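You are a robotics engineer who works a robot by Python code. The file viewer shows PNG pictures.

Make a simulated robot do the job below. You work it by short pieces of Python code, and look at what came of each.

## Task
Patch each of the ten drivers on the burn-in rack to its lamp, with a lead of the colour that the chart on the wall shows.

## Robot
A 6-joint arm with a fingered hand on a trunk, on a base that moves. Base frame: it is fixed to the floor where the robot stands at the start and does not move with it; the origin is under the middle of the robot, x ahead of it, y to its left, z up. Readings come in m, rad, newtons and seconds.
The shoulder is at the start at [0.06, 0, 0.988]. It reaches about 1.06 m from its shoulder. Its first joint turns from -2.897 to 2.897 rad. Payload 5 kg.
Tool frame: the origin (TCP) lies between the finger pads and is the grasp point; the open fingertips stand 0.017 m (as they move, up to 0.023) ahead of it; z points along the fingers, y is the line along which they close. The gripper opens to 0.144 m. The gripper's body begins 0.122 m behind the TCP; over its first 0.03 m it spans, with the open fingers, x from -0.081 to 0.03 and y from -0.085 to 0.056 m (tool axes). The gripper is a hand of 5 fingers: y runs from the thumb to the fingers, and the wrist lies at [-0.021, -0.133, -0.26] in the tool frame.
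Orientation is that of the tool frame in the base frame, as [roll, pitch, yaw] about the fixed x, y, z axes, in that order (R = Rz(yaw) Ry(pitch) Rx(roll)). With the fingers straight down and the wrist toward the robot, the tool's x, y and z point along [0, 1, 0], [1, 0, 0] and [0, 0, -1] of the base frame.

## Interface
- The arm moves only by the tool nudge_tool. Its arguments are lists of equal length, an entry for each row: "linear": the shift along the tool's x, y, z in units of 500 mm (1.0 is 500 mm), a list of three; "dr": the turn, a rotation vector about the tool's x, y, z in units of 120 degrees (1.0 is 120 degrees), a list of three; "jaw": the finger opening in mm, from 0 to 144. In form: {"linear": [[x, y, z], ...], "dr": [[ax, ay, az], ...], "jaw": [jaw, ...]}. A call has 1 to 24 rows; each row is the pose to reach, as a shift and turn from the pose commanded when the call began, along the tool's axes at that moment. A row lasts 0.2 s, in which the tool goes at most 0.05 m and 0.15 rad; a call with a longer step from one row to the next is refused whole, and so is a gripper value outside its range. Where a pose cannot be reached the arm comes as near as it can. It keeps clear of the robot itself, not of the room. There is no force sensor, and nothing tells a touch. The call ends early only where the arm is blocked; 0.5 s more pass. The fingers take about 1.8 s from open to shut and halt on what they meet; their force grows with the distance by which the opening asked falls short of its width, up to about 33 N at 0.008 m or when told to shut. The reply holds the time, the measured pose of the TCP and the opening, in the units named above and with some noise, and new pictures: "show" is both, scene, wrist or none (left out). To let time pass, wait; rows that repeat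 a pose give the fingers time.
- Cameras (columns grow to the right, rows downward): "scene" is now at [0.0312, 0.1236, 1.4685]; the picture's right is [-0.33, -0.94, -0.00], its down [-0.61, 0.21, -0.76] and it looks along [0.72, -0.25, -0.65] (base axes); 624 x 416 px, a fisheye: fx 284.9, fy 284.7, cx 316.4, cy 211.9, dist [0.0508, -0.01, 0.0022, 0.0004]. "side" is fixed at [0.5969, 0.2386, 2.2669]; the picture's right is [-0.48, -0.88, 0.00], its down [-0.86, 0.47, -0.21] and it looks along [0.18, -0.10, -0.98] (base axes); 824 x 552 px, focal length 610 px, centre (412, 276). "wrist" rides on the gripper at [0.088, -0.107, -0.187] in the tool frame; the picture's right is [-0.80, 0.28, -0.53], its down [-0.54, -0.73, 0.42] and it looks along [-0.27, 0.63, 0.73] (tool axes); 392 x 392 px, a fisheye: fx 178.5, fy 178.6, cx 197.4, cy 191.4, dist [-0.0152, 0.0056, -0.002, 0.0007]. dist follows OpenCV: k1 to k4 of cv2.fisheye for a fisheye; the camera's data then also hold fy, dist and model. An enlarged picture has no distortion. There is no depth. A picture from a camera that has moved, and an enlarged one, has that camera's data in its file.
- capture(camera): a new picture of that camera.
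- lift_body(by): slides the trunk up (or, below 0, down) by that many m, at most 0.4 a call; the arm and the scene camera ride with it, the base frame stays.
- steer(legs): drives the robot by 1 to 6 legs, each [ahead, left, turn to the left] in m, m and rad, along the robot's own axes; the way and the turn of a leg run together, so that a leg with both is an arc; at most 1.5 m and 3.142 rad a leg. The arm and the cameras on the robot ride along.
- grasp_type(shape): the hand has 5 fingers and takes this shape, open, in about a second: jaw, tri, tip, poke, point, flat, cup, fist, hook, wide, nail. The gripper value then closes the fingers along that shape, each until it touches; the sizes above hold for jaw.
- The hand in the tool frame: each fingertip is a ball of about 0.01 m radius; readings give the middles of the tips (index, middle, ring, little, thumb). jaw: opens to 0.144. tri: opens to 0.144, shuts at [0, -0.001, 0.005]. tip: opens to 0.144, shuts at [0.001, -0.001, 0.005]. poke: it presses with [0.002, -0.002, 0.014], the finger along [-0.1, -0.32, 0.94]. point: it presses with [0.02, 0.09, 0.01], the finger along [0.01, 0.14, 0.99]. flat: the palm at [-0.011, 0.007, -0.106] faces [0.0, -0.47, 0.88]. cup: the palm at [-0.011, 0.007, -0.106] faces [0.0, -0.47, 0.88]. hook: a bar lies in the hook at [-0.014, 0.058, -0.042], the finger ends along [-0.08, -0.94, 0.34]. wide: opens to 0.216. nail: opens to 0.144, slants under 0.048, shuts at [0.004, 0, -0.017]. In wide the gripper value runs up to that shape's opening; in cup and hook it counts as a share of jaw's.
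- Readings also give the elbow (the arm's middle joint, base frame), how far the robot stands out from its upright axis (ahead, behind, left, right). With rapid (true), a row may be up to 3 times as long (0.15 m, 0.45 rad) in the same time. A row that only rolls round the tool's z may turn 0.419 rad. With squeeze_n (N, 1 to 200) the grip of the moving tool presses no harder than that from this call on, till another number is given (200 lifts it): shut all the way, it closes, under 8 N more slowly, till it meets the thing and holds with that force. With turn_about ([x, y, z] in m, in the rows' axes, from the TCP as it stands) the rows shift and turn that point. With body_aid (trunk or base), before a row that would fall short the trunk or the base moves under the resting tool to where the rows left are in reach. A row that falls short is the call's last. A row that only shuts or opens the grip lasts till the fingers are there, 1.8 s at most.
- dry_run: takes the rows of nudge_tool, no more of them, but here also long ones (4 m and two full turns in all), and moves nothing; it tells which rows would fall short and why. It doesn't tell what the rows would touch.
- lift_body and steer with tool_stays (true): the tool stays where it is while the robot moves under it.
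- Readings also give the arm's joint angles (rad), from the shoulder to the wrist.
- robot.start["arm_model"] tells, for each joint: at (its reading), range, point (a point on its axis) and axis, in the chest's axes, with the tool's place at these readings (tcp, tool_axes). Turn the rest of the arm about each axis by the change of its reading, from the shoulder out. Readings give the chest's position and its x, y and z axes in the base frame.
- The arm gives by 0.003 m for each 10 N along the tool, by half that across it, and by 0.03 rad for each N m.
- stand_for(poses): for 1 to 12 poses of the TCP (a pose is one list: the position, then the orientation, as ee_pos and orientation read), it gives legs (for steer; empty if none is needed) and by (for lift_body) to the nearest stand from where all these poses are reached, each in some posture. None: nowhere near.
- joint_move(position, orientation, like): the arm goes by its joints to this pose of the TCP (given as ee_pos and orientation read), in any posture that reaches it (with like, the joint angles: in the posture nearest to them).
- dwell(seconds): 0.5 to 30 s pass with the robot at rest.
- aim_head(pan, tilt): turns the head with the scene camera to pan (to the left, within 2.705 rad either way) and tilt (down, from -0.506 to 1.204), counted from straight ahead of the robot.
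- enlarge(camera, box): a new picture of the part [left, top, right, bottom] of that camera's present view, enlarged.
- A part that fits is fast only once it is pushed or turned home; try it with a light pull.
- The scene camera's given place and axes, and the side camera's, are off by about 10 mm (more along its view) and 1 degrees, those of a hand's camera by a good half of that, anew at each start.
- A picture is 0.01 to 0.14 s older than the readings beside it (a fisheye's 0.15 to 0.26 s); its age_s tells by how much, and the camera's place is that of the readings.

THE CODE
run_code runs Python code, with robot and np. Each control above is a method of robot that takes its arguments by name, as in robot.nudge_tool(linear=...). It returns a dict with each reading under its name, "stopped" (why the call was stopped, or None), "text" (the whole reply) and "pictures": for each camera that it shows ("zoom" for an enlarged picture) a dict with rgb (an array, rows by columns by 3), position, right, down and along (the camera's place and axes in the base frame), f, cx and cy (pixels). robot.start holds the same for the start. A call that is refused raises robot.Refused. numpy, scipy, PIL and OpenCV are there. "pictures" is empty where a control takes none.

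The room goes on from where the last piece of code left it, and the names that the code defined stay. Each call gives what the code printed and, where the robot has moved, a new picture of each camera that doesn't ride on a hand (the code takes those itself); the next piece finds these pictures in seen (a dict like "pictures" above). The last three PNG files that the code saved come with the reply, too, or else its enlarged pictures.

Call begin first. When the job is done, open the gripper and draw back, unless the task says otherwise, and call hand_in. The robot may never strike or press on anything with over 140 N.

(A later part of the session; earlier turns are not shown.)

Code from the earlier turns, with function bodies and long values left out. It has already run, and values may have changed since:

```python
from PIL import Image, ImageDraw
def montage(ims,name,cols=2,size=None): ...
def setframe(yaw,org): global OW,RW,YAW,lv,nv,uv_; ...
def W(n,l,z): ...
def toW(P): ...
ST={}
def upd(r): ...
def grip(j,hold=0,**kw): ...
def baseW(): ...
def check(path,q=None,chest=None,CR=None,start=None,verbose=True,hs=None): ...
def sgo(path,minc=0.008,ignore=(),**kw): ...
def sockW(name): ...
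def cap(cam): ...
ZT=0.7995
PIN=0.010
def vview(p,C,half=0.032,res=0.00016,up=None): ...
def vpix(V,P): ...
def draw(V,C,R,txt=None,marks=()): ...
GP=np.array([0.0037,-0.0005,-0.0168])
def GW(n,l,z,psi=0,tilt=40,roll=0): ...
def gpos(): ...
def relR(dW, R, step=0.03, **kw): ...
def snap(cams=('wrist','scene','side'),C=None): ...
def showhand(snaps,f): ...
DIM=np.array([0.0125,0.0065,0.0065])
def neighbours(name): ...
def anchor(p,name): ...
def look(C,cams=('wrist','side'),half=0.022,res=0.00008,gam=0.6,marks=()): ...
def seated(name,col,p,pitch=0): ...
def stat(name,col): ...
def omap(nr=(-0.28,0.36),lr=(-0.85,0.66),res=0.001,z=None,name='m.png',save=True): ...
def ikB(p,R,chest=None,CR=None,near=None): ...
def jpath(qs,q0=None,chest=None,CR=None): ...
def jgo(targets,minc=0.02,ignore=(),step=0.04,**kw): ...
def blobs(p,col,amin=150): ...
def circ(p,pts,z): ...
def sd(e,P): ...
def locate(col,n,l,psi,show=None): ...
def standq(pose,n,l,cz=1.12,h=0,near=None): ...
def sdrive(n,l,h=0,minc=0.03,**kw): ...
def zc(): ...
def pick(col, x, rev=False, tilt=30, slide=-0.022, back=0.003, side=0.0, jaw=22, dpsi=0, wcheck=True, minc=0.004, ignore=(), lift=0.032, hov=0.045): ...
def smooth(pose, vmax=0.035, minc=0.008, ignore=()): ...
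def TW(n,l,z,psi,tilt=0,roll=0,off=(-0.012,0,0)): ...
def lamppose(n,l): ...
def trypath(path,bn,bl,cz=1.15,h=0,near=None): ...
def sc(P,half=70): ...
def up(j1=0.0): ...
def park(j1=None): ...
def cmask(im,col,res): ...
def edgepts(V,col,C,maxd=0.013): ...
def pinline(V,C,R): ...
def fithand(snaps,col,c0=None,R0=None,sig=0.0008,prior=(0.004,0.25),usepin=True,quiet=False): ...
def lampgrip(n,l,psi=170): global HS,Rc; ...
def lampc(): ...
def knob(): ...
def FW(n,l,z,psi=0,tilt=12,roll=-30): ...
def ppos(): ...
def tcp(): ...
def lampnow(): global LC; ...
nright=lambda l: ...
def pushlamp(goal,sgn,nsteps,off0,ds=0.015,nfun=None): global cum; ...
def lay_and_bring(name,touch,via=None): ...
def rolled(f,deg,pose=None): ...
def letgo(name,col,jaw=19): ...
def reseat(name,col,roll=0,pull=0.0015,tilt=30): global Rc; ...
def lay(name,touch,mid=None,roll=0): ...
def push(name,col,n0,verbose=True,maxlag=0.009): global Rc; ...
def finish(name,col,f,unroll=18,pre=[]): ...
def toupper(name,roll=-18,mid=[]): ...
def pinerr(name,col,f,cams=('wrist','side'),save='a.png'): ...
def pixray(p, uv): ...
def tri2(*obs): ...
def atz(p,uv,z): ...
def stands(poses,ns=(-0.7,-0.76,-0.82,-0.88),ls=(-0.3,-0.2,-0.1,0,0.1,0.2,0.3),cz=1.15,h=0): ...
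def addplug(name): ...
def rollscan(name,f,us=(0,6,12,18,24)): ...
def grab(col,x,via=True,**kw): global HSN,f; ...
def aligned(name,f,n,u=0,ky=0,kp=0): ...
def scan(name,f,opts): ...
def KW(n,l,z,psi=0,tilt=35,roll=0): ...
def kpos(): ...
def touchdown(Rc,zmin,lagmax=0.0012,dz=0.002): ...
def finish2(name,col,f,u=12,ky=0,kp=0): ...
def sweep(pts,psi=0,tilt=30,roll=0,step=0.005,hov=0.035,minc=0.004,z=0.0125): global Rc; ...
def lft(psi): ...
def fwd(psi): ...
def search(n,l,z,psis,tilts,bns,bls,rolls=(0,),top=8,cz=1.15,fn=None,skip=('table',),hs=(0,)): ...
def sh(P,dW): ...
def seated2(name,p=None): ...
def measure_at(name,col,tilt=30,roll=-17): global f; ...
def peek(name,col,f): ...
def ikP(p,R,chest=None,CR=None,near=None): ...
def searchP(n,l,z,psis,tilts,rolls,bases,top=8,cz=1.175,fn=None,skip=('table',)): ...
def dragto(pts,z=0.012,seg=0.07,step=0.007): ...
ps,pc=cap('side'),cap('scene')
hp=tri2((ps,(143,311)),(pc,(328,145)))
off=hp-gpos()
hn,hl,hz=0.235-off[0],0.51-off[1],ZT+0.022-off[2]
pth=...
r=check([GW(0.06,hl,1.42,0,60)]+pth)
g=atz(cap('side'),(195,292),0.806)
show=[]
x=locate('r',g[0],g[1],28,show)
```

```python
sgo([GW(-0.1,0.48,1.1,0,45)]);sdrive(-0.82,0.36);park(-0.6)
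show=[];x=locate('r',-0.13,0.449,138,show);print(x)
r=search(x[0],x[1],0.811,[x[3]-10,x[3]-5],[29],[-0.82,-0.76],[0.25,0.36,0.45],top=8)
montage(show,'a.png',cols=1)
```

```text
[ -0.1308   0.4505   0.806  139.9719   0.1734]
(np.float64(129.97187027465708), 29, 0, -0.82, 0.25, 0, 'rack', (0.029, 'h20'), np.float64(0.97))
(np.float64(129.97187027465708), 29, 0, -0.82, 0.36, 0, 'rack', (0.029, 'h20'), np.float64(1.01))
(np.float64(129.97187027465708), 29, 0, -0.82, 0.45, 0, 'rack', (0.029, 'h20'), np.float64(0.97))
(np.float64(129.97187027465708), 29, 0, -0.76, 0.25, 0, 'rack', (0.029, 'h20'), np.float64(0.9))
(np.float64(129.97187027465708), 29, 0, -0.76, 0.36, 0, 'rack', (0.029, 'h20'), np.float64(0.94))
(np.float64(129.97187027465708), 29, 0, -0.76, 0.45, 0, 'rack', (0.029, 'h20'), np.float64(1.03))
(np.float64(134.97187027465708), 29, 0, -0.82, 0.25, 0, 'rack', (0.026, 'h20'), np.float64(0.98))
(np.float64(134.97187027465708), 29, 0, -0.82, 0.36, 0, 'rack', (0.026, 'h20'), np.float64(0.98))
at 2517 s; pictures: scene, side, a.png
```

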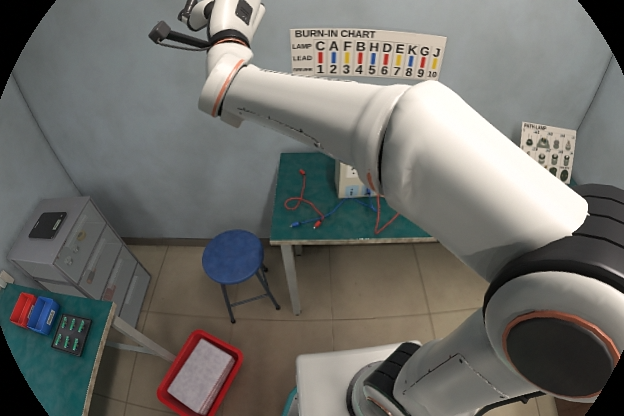

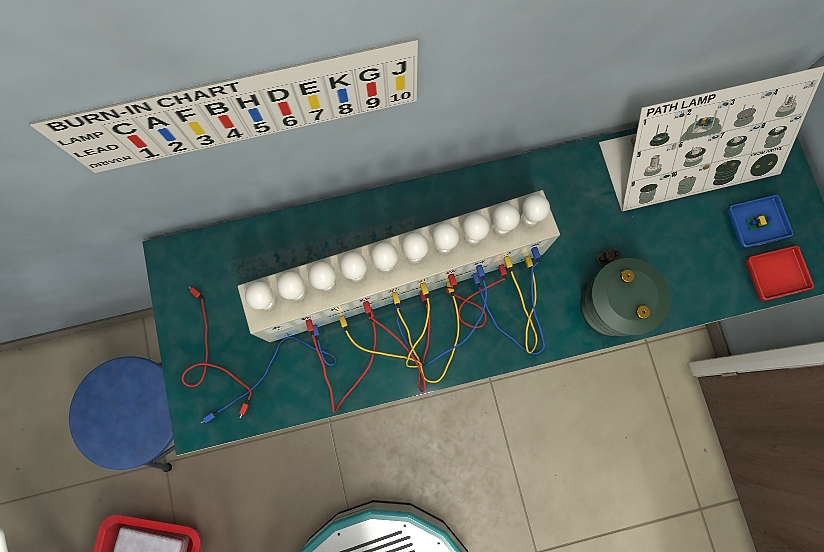

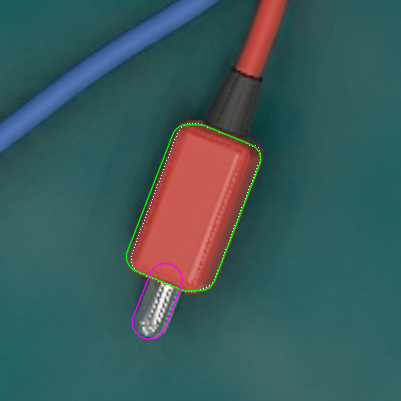

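```python
up(0.0)
jgo([GW(-0.2,0.46,1.08,60,50),GW(x[0]-0.01,x[1]+0.01,0.93,x[3]-4,32)])
ims=pick('r',x,tilt=30,slide=0,back=0.0045,dpsi=-4,side=0.002,wcheck=False)
sn=snap(('wrist','side'));f=fithand(sn,'r');HSN=list(sn);ims+=showhand(sn,f)
montage(ims,'a.png',cols=3)
q1=ikB(*GW(-0.15,0.44,0.95,100,36));q2=ikB(*GW(-0.15,0.42,1.0,50,45),near=q1);q3=ikB(*GW(-0.12,0.35,0.97,3,35),near=q2)
pp,w=jpath([q1,q2,q3]);print({k:v for k,v in w.items() if v[0]<0.06});print(np.array([toW(p+R@GP) for p,R in pp[::6]]).round(3))
```

```text
land 0.0135 down 0.0129 xy err [1.7 0.3] rot [-0.004  0.003 -0.008]
gap 0.0125 0.0078
in hand(2 views): ctr(a,left,up) [ 4.1  4.2 -0. ] roll,pitchdown,yawleft [-6.6 -1.2  6.1] offs [-0.5  0. ] pins [(0.1, 5.7), (0.1, 6.7)]
{'table': (0.045, 'h0'), 'rack': (0.021, 'h20'), 'bulbs': (0.055, 'h20')}
[[-0.127  0.449  0.856]
 [-0.137  0.447  0.932]
 [-0.126  0.456  0.979]
 [-0.111  0.453  1.007]
 [-0.124  0.433  1.01 ]
 [-0.134  0.416  1.009]
 [-0.096  0.394  1.028]
 [-0.08   0.367  1.03 ]
 [-0.086  0.347  1.012]
 [-0.114  0.347  0.977]]
at 2534 s; pictures: scene, side, a.png
```

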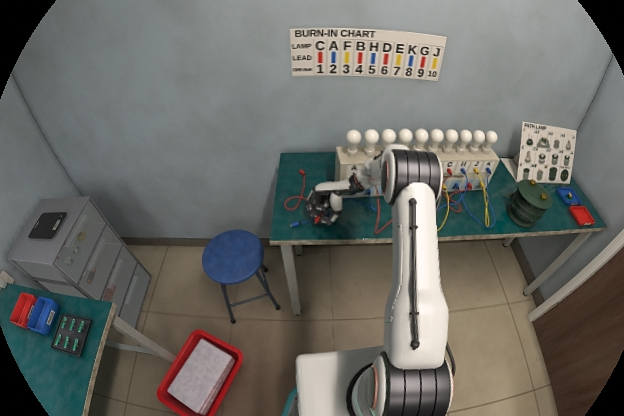

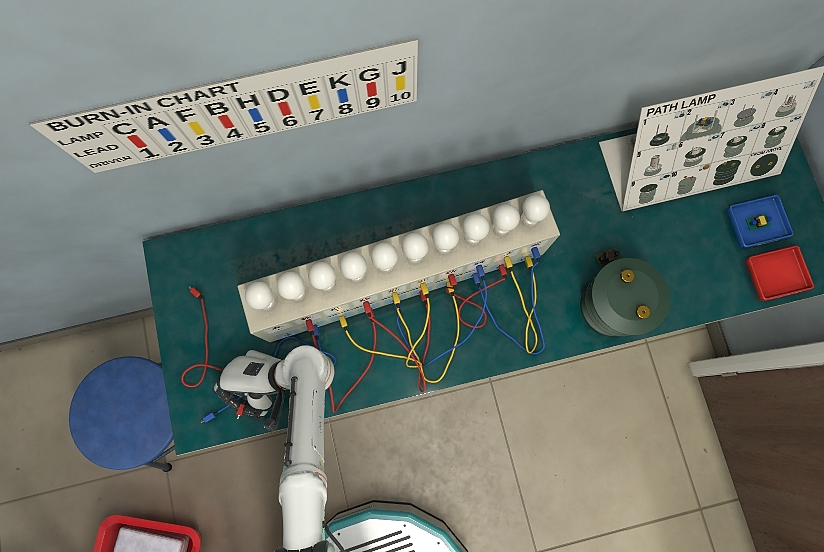

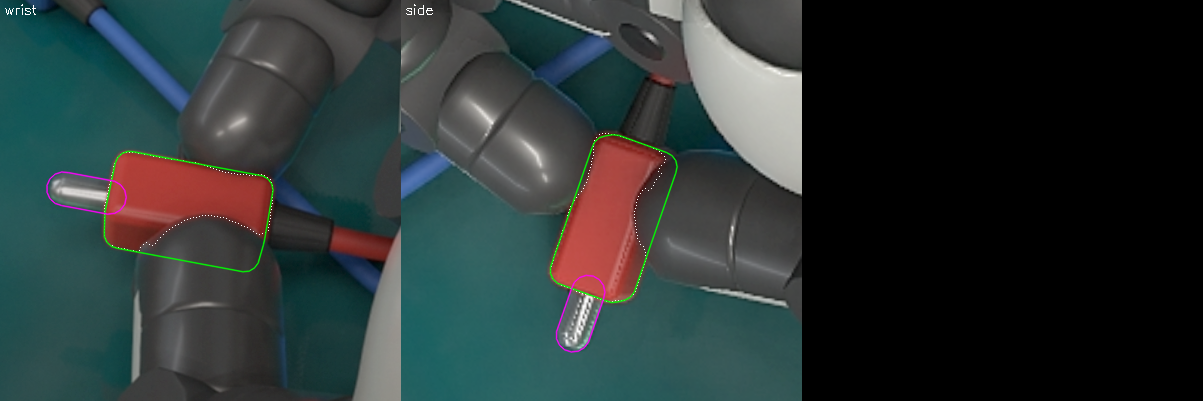

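```python
jgo([q1,q2,q3],step=0.02)
sgo([GW(-0.1,0.315,0.92,0,32,-5)],step=0.015)
measure_at(1,'r',roll=-16)
scan(1,f,[(0,0,0),(5,0,0),(10,0,0)])
```

```text
in hand(2 views): ctr(a,left,up) [ 6.   0.7 -3.9] roll,pitchdown,yawleft [-6.1 -1.4  6.3] offs [-0.  -0.4] pins [(-0.1, 5.9), (0.0, 8.7)]
NOT ANCHORED tip rel. hole (n,l,z) mm [-9.1  1.7 -2.4] axis yaw/pitch-up deg [ 6.4 -0.9]
(0, 0, 0) {'rack': (0.006, 'h5'), 'pB': (0.015, 'h2')}
(5, 0, 0) {'rack': (0.006, 'h5'), 'pB': (0.013, 'h2')}
(10, 0, 0) {'rack': (0.006, 'h5'), 'p2': (0.016, 'h1'), 'pB': (0.014, 'h2')}
at 2551 s; pictures: scene, side, a.png
```

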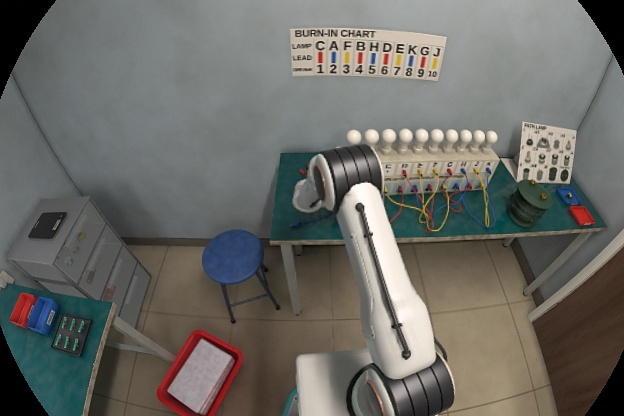

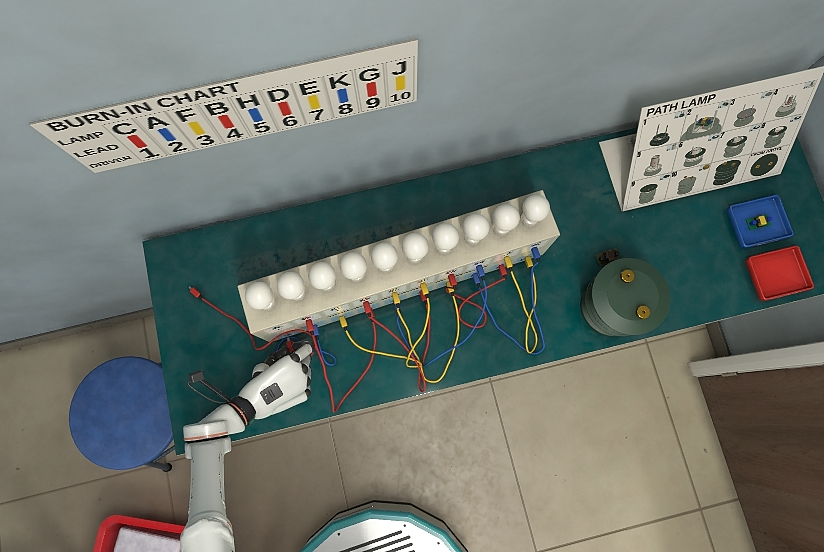

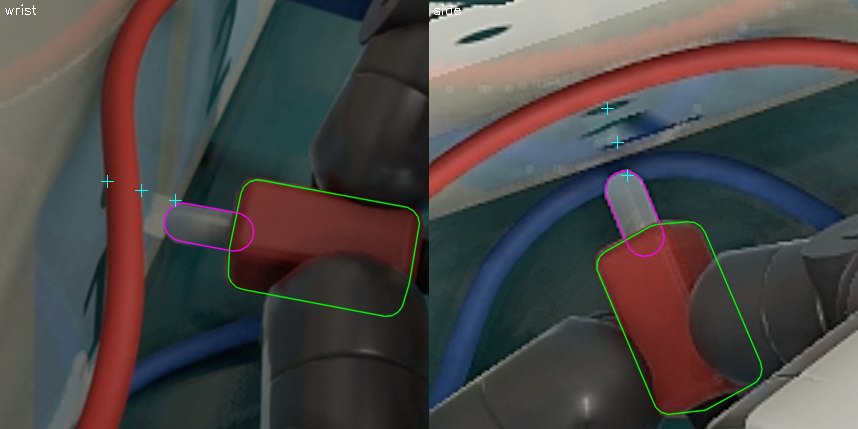

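```python
sgo([GW(-0.1,0.31,0.87,0,30,-8),GW(-0.2,0.32,0.92,0,33),GW(-0.29,0.33,0.94,10,35)],step=0.015)
upd(robot.dwell(seconds=1))
o=omap((-0.32,0.3),(0.1,0.66),0.0007)
```

```text
at 2556 s; pictures: scene, side, m.png
```

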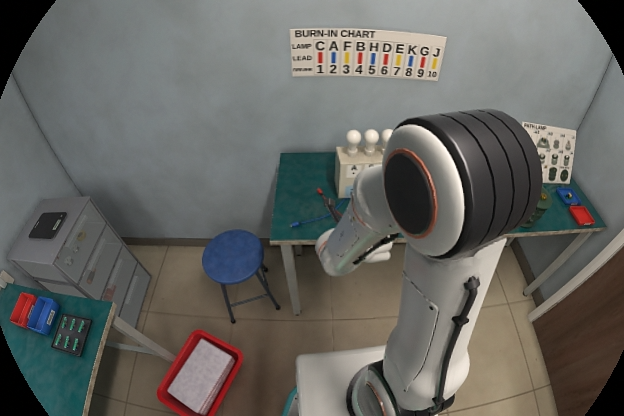

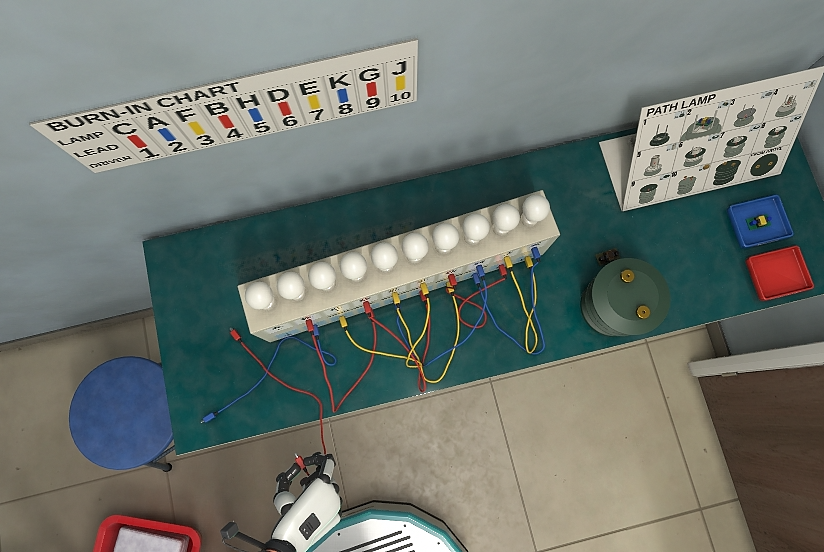

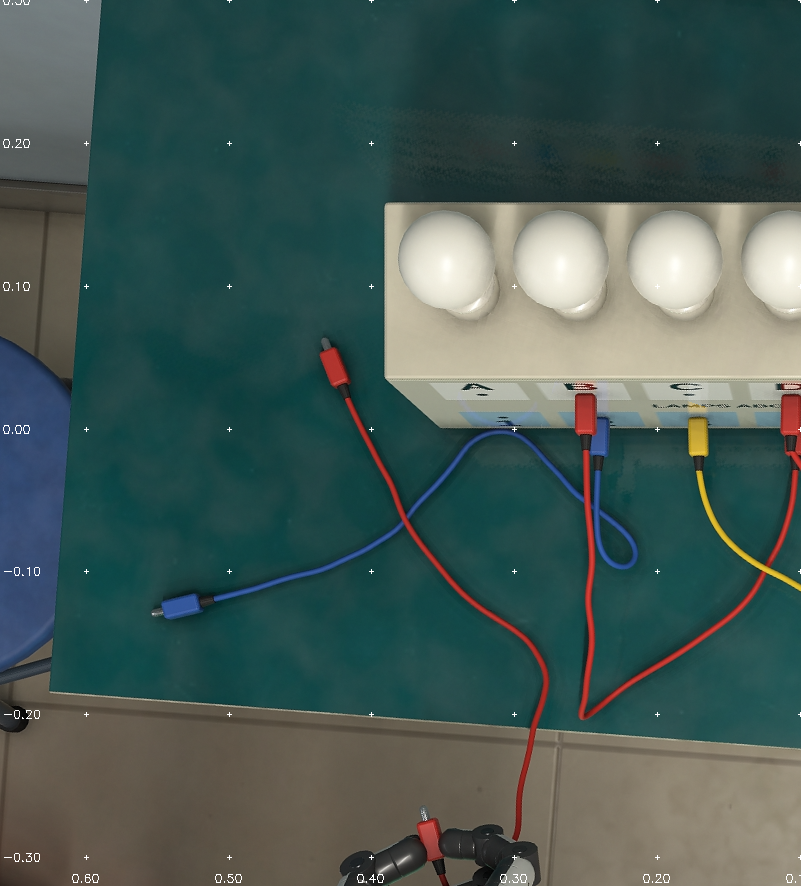

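```python
sgo([GW(-0.2,0.38,1.05,0,42),GW(-0.08,0.44,1.2,0,54),GW(-0.03,0.46,1.3,0,58)],step=0.018)
smooth(GW(-0.05,0.48,1.40,0,60));upd(robot.dwell(seconds=2))
pth=[GW(0.18,0.54,1.37,0,60),GW(0.18,0.54,1.325,0,60),GW(0.1,0.5,1.28,0,58),GW(-0.03,0.42,1.16,0,50),GW(-0.1,0.33,1.0,0,36),GW(-0.1,0.315,0.92,0,32,-5),GW(-0.02,0.301,0.85,0,30,-10)]
trypath(pth,-0.69,0.44)
sdrive(-0.69,0.44);upd(robot.dwell(seconds=4));print(gpos())
smooth(pth[0]);upd(robot.dwell(seconds=6))
sgo([pth[1]],step=0.01);upd(robot.dwell(seconds=1));sgo(pth[2:6],step=0.015)
HSN=HSN[:2]
measure_at(1,'r',roll=-16)
scan(1,f,[(0,0,0),(5,0,0),(10,0,0)])
```

```text
(-0.69, 0.44, 1.15) [-0.38  0.56  1.01  2.41 -1.34 -0.16] ik True jump 0.13 lim [2.49 1.31 0.21 0.46 1.52 2.57] j6 -0.79 {'table': (0.038, 'h4'), 'rack': (0.009, 'h0'), 'p2': (0.015, 'h1'), 'pB': (0.014, 'h2')}
[0.0817 0.563  1.4013]
in hand(2 views): ctr(a,left,up) [ 6.6 -0.6 -3.9] roll,pitchdown,yawleft [-5.7 -1.   5.7] offs [ 0.  -0.2] pins [(0.2, 5.1), (0.7, 8.2)]
anchored tip rel. hole (n,l,z) mm [-8.1  1.2 -1.8] axis yaw/pitch-up deg [ 5.8 -0.9]
(0, 0, 0) {'rack': (0.007, 'h5'), 'pB': (0.016, 'h2')}
(5, 0, 0) {'rack': (0.007, 'h5'), 'pB': (0.014, 'h2')}
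(10, 0, 0) {'rack': (0.007, 'h5'), 'p2': (0.016, 'h1'), 'pB': (0.015, 'h2')}
at 2599 s; pictures: scene, side, a.png
```

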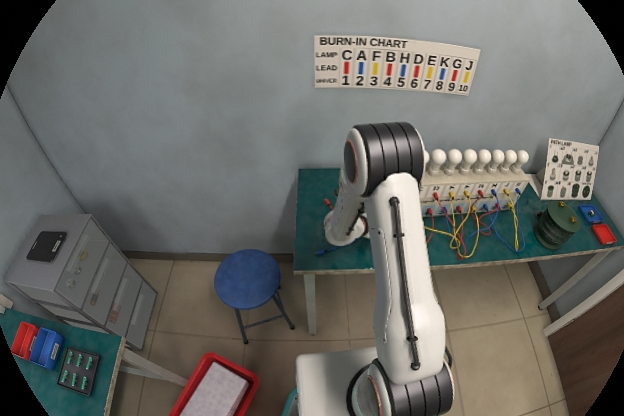

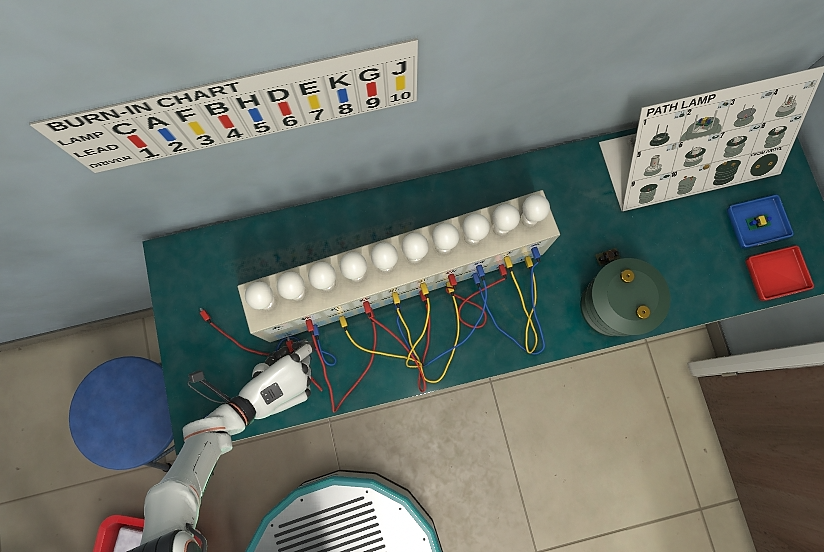

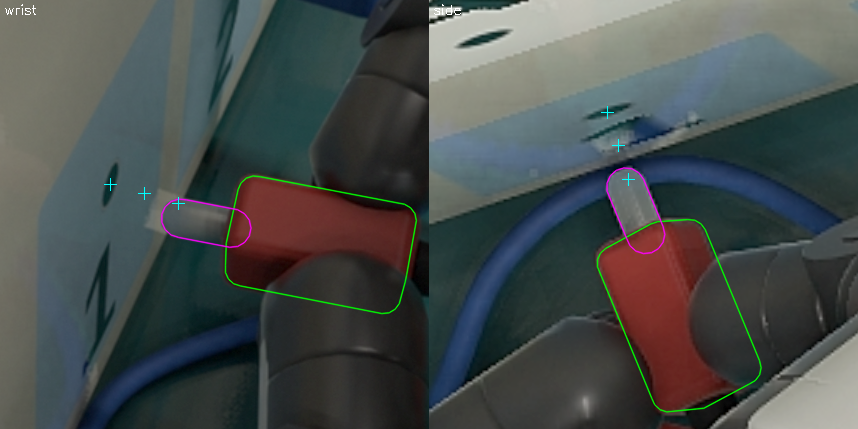

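```python
ok=finish2(1,'r',f,9,0,0);print(ok)
if ok:
    sgo([GW(-0.12,0.33,1.05,0,38)]);park(-0.7)
    o=omap((-0.26,0.25),(0.0,0.66),0.0006)
```

```text
1 cmd/lag/depth/yaw: 4.0/-1.0/3.5/-3 6.5/-0.2/3.2/1 9.0/0.8/4.5/-2 11.5/3.2/5.8/-0 14.0/3.5/5.9/1 16.5/3.1/9.5/-0 18.3/4.3/9.8/0 20.1/5.9/9.9/1 21.9/7.3/9.8/2 13.6/-0.5/9.9/1 
1 after release [ 9.7 -0.2 -0.3 -0. ]
True
at 2620 s; pictures: scene, side, b.png, m.png
```

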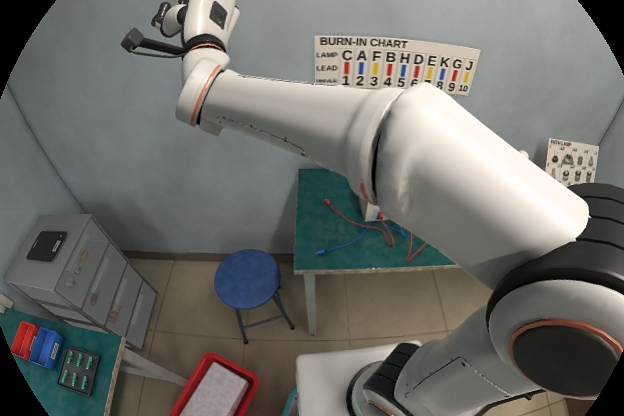

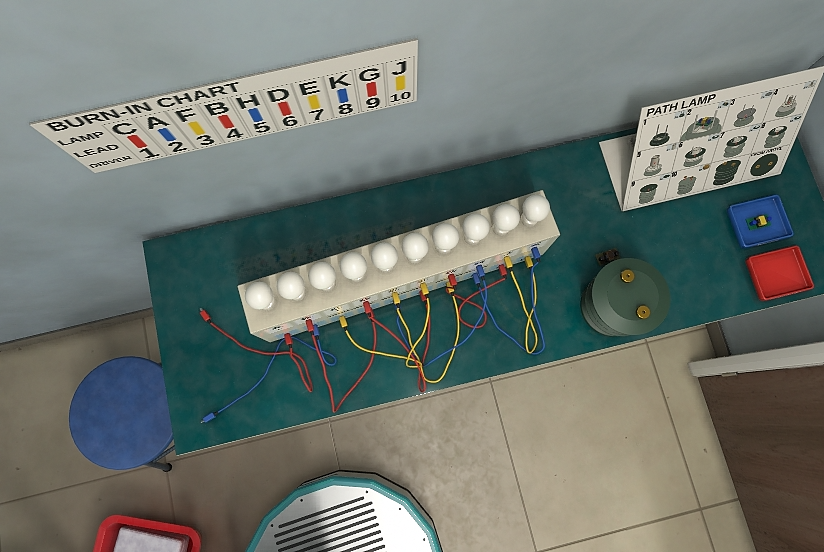

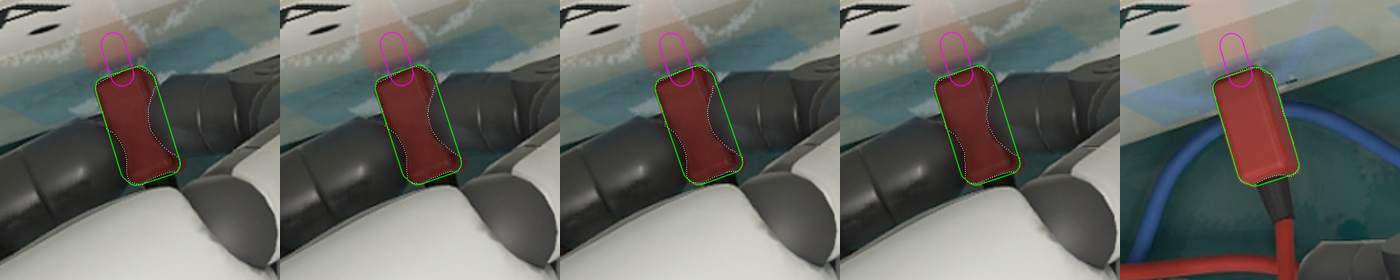

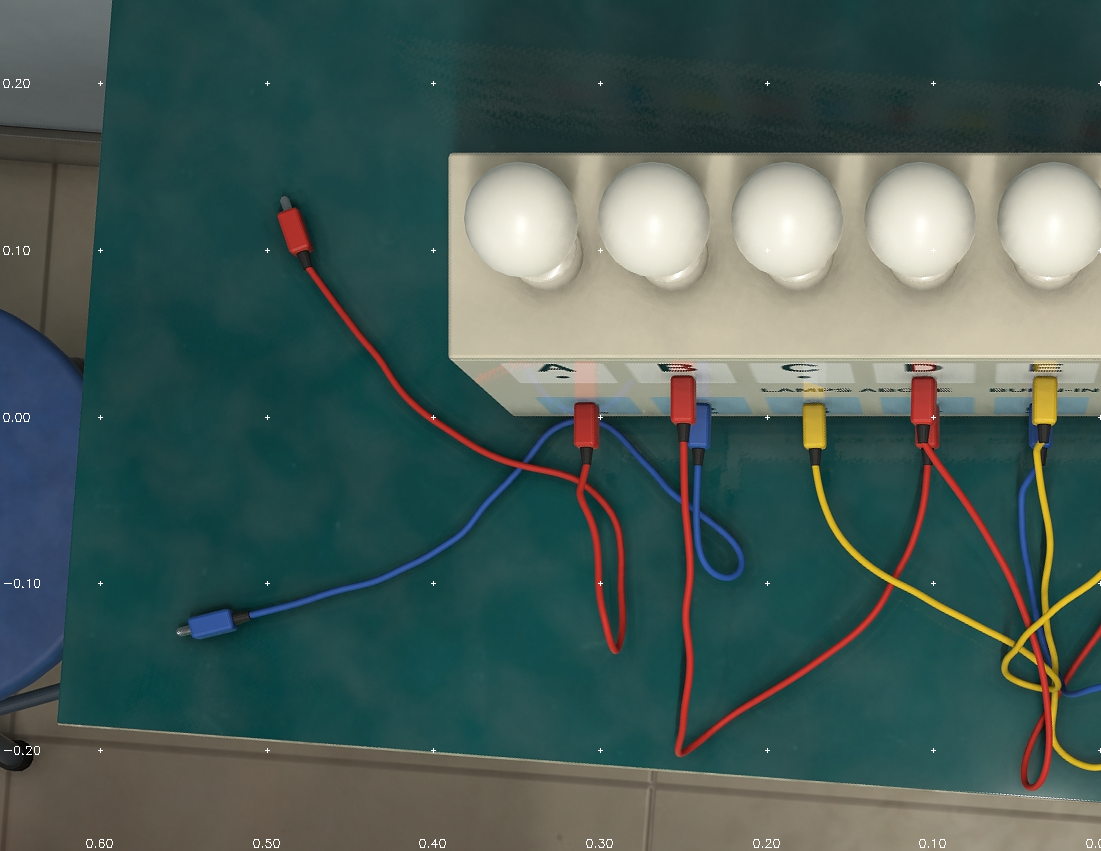

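```python
x=locate('r',0.111,0.483,18);print(x)
up(-0.2)
jgo([GW(0.0,0.5,1.08,10,42),GW(x[0]-0.04,x[1],0.93,x[3],32)])
ims=pick('r',x,tilt=30,slide=0,back=0.004)
sn=snap(('wrist',));f=fithand(sn,'r');HSN=list(sn);ims+=showhand(sn,f)
montage(ims,'b.png',cols=3)
sgo([GW(0.04,0.48,0.9,12,31),GW(-0.08,0.45,0.96,5,34)],step=0.018)
sdrive(-0.80,0.36);print(gpos())
s=sockW('A')
sgo([GW(-0.15,0.34,0.98,0,34),GW(-0.07,s[1]+0.02,s[2]+0.015,0,30,-8),GW(-0.04,s[1]+0.018,s[2]+0.003,0,30,-16)],step=0.015,minc=0.004)
grip(0,hold=1,squeeze_n=33)
f,tip,_=pinerr('A','r',f)
scan('C',f,[(14,0,0),(17,0,0),(20,0,0)])
```

```text
[ 0.1105  0.4823  0.806  18.7649  0.2469]
wrist-side diff mm [-0.4 -0.9] 0.3 res 0.1
land 0.0127 down 0.0123 xy err [ 0.6 -0.6] rot [ 0.008  0.    -0.001]
gap 0.0131 0.0078
in hand(1 views): ctr(a,left,up) [ 4.8  2.1 -0.7] roll,pitchdown,yawleft [-9.5  4.3  4.5] offs [] pins [(0.0, 4.6)]
[-0.1863  0.3722  0.9592]
in hand(2 views): ctr(a,left,up) [ 3.7  0.7 -3. ] roll,pitchdown,yawleft [ 4.2 -1.5  5.4] offs [ 0.  -0.3] pins [(0.0, 11.4), (0.1, 3.2)]
anchored tip rel. hole (n,l,z) mm [-14.5  19.4  -0. ] axis yaw/pitch-up deg [5.8 0.2]
(14, 0, 0) {'rack': (0.004, 'h5'), 'pD': (0.012, 'h1'), 'pB': (0.006, 'h5')}
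(17, 0, 0) {'rack': (0.004, 'h5'), 'pD': (0.009, 'h1'), 'pB': (0.009, 'h5')}
(20, 0, 0) {'rack': (0.004, 'h5'), 'pD': (0.007, 'h1'), 'pB': (0.011, 'h5')}
at 2643 s; pictures: scene, side, b.png, a.png
```

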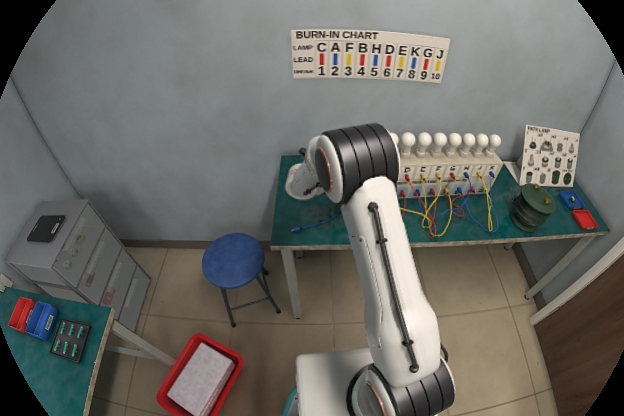

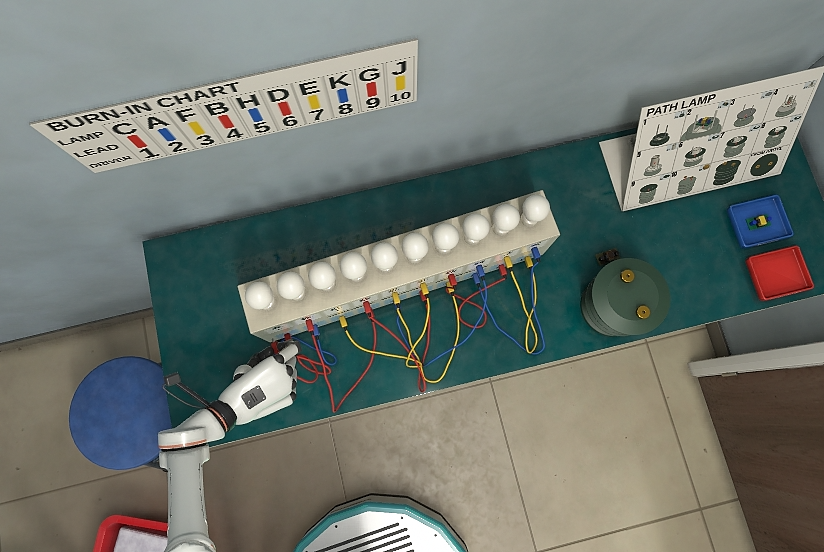

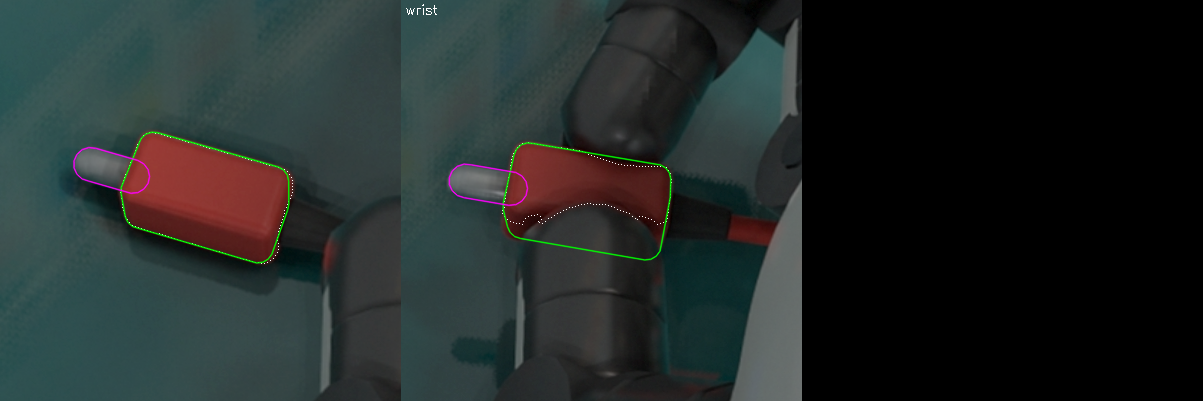

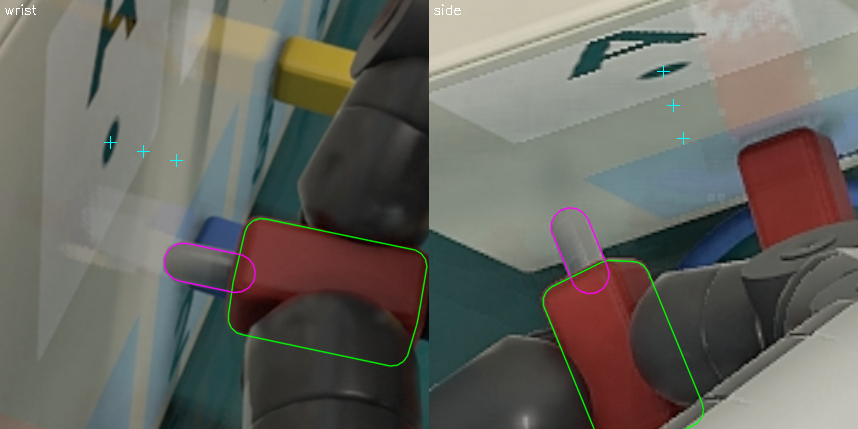

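```python
pth=[sh(aligned('A',f,-0.12,10),[0,0.02,0.06]),sh(aligned('B',f,-0.2,16),[0,0.02,0.13]),sh(aligned('C',f,-0.14,17),[0,0,0.11]),sh(aligned('C',f,-0.04,17),[0,0,0.015]),aligned('C',f,-0.008,17)]
check(pth);sgo(pth,step=0.015,minc=0.003)
f1=f;hs_=list(HSN)
f2,tip,_=pinerr('C','r',f);HSN=hs_
```

```text
ik True jump 0.08 lim [2.61 1.3  0.32 0.51 1.65 2.62] j6 -0.79 {'rack': (0.022, 'h5'), 'pD': (0.012, 'h1'), 'pB': (0.009, 'h5')}
in hand(2 views): ctr(a,left,up) [ 3.3 -1.9 10. ] roll,pitchdown,yawleft [ 9.7 -0.4  5.6] offs [0.5 1.1] pins [(0.3, 2.3), (0.9, 3.8)]
anchored tip rel. hole (n,l,z) mm [-6.9 -1.2 13.6] axis yaw/pitch-up deg [-0.2 -0.6]
at 2653 s; pictures: scene, side, a.png
```

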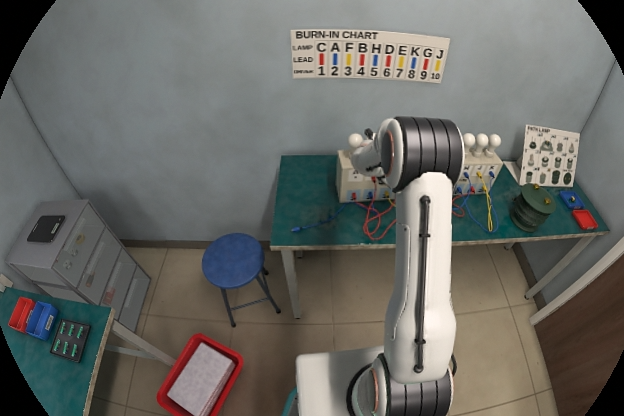

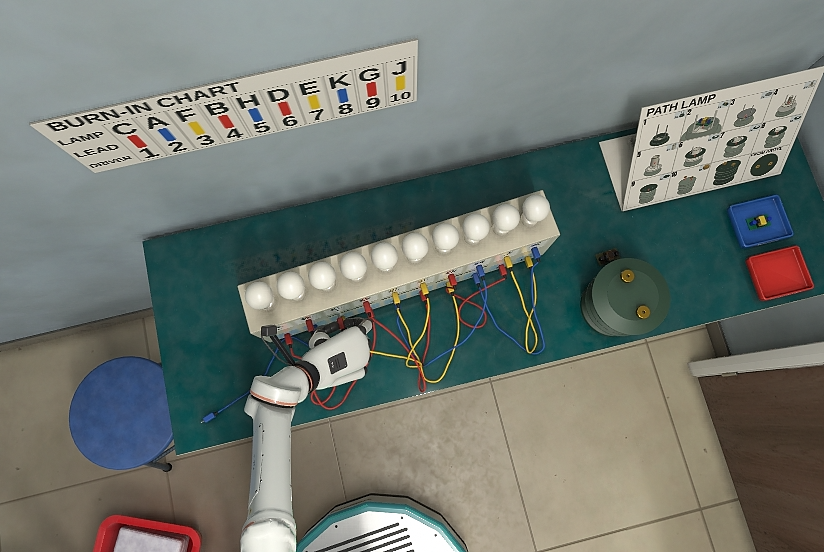

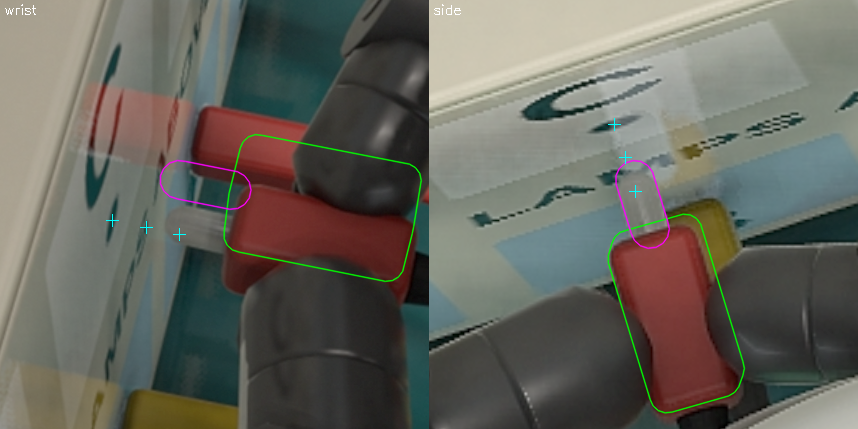

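```python
f=f1
S=W(*sockW('C'));C=ST['p']+ST['R']@f[0];R=ST['R']@f[1];ims=[];VV=[]
for s in snap(('wrist','side'),C=S-nv*0.01):
    pic=s['pic']
    if s['cam']!='side': pic,info=anchor(pic,'C');print('anchored',bool(info))
    V=vview(pic,S-nv*0.01,0.018,0.00005);VV.append(V);ims.append(draw(V,C,R,s['cam'],marks=[S,S-nv*0.005,S-nv*0.01,S-nv*0.015]))
    print(s['cam'],'px per mm: n',(vpix(V,S-nv*0.009)-vpix(V,S-nv*0.01)).round(1),'l',(vpix(V,S-nv*0.01+lv*0.001)-vpix(V,S-nv*0.01)).round(1),'z',(vpix(V,S-nv*0.01+[0,0,0.001])-vpix(V,S-nv*0.01)).round(1))
montage(ims,'a.png',cols=2)
print(toW(C+R[:,0]*(DIM[0]+PIN))-sockW('C'))
```

```text
anchored True
wrist px per mm: n [-19.5  -4. ] l [-4.3 17.3] z [ 0.3 -9.3]
side px per mm: n [ -5.8 -18.8] l [-19.    6.1] z [-2.3 -2.9]
[-0.0065  0.0016  0.001 ]
at 2653 s; pictures: a.png
```

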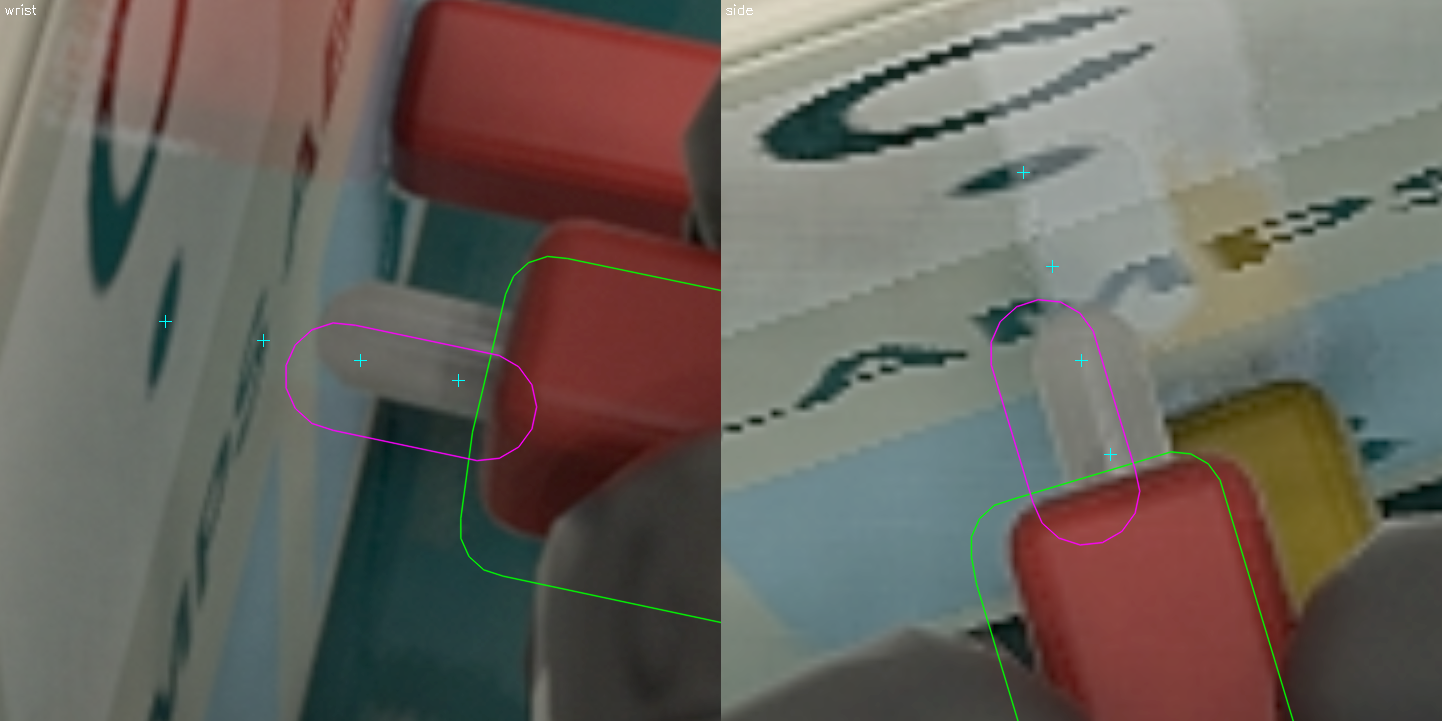

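```python
relR([0.0045,0.0004,-0.0016],ST['R'].copy())
ok,ims=push('C','r',-0.003);print(ok)
if ok:
    ims.append(letgo('C','r'));addplug('C')
    sgo([GW(-0.13,0.2,1.08,0,40)]);park(1.1)
    o=omap((-0.28,0.12),(-0.36,0.66),0.0007)
montage(ims[-5:],'b.png',cols=5,size=280)
```

```text
C cmd/lag/depth/yaw: 4.0/0.2/2.6/-1 6.5/1.0/3.4/-4 9.0/1.0/4.1/-2 11.5/3.1/5.0/1 14.0/3.8/5.6/4 16.5/3.1/9.5/-1 18.3/5.6/9.5/-1 20.1/7.4/9.6/-1 11.7/-1.5/9.8/0 
True
C after release [9.6 0.3 3.7 0. ]
at 2671 s; pictures: scene, side, m.png, b.png
```

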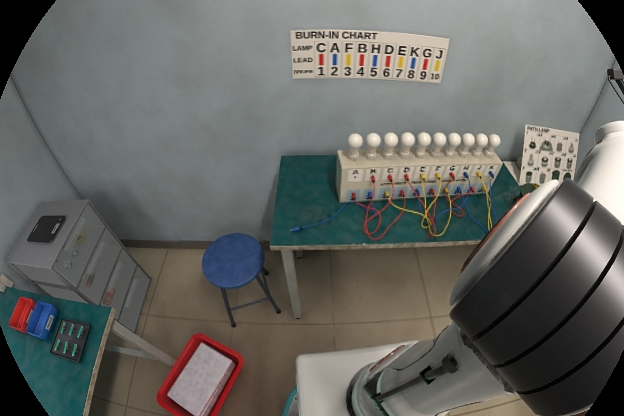

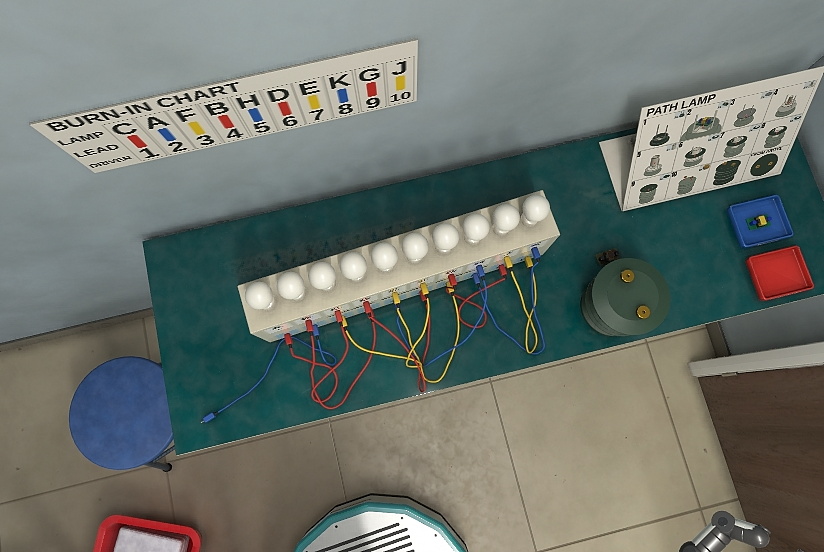

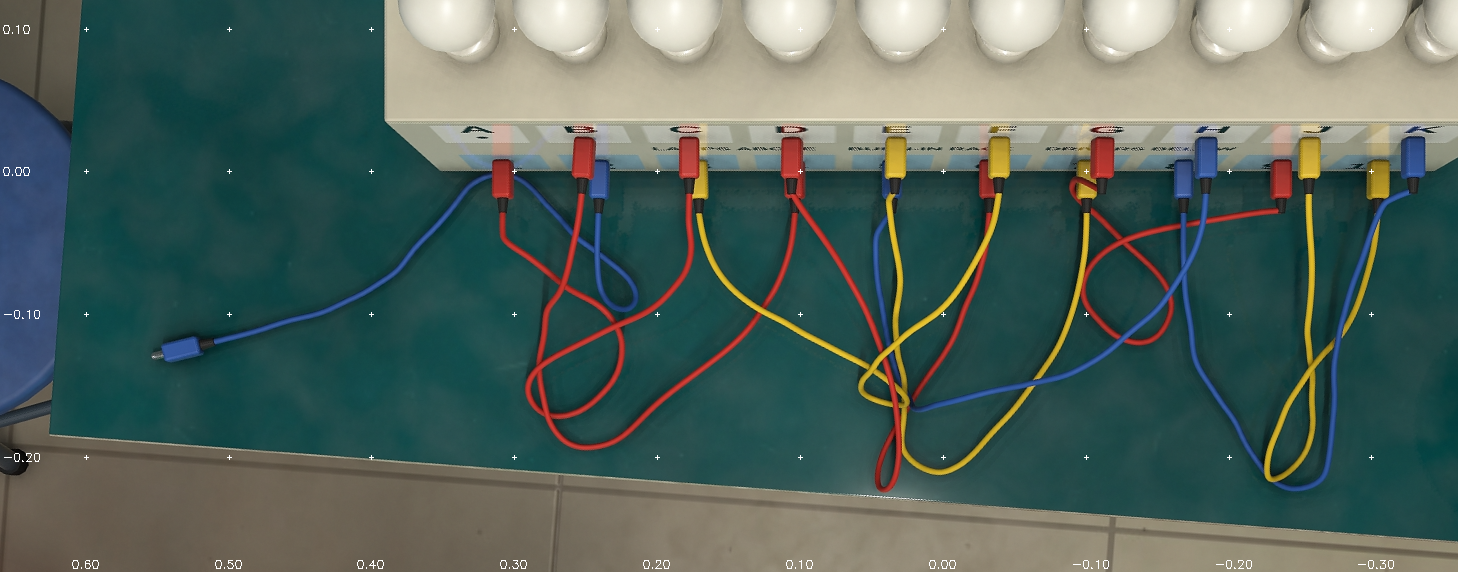

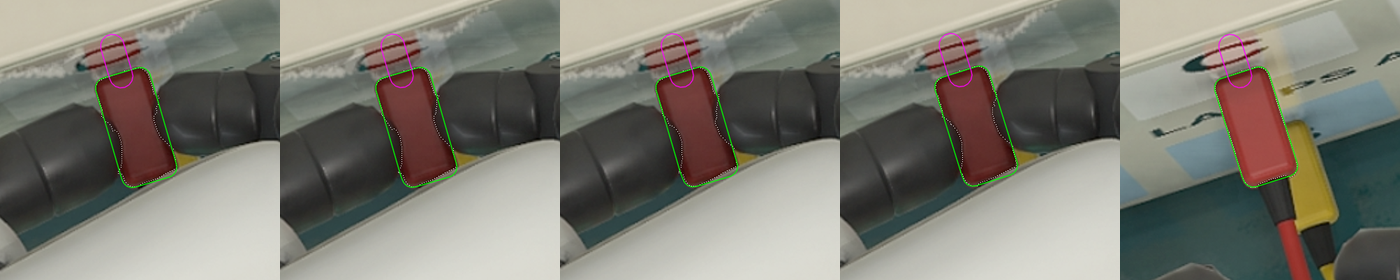

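```python
x=locate('b',-0.125,0.535,105);print(x)
up(0.0)
grab('b',x,tilt=30,dpsi=-3)
im0=Image.open('a.png').copy();im0.save('b.png')
sgo([GW(-0.13,0.5,0.9,95,31)],step=0.015)
jgo([GW(-0.17,0.45,1.0,50,45),GW(-0.14,0.38,0.98,3,36)],step=0.02)
s=sockW('A')
sgo([GW(-0.07,s[1]+0.04,s[2]+0.015,0,30,-8),GW(-0.04,s[1]+0.036,s[2]+0.003,0,30,-16)],step=0.015,minc=0.004)
grip(0,hold=1,squeeze_n=33)
f,tip,_=pinerr('A','b',f)
scan('A',f,[(8,0,0),(12,0,0),(16,0,0)])
```

```text
[ -0.1245   0.532    0.806  103.8309   0.152 ]
wrist-side diff mm [0.5 0.1] -0.2 res 0.08
land 0.0137 down 0.0127 xy err [-0.6 -2.4] rot [-0.003 -0.002 -0.002]
gap 0.0124 0.0067
in hand(2 views): ctr(a,left,up) [3.1 3.  0.4] roll,pitchdown,yawleft [-3.8 -1.1  4.7] offs [-1.6 -0.2] pins [(0.1, 6.2), (-0.3, 8.3)]
in hand(2 views): ctr(a,left,up) [ 7.1 -2.2  2.7] roll,pitchdown,yawleft [ 7.9 -1.8  3.1] offs [0.3 0.3] pins [(0.8, 2.3), (0.1, 8.1)]
anchored tip rel. hole (n,l,z) mm [-11.   35.6   6.5] axis yaw/pitch-up deg [3.6 1.3]
(8, 0, 0) {'rack': (0.009, 'h5'), 'pB': (0.014, 'h1')}
(12, 0, 0) {'rack': (0.009, 'h5'), 'pB': (0.012, 'h1')}
(16, 0, 0) {'rack': (0.009, 'h5'), 'pB': (0.009, 'h1')}
at 2708 s; pictures: scene, side, b.png, a.png
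```

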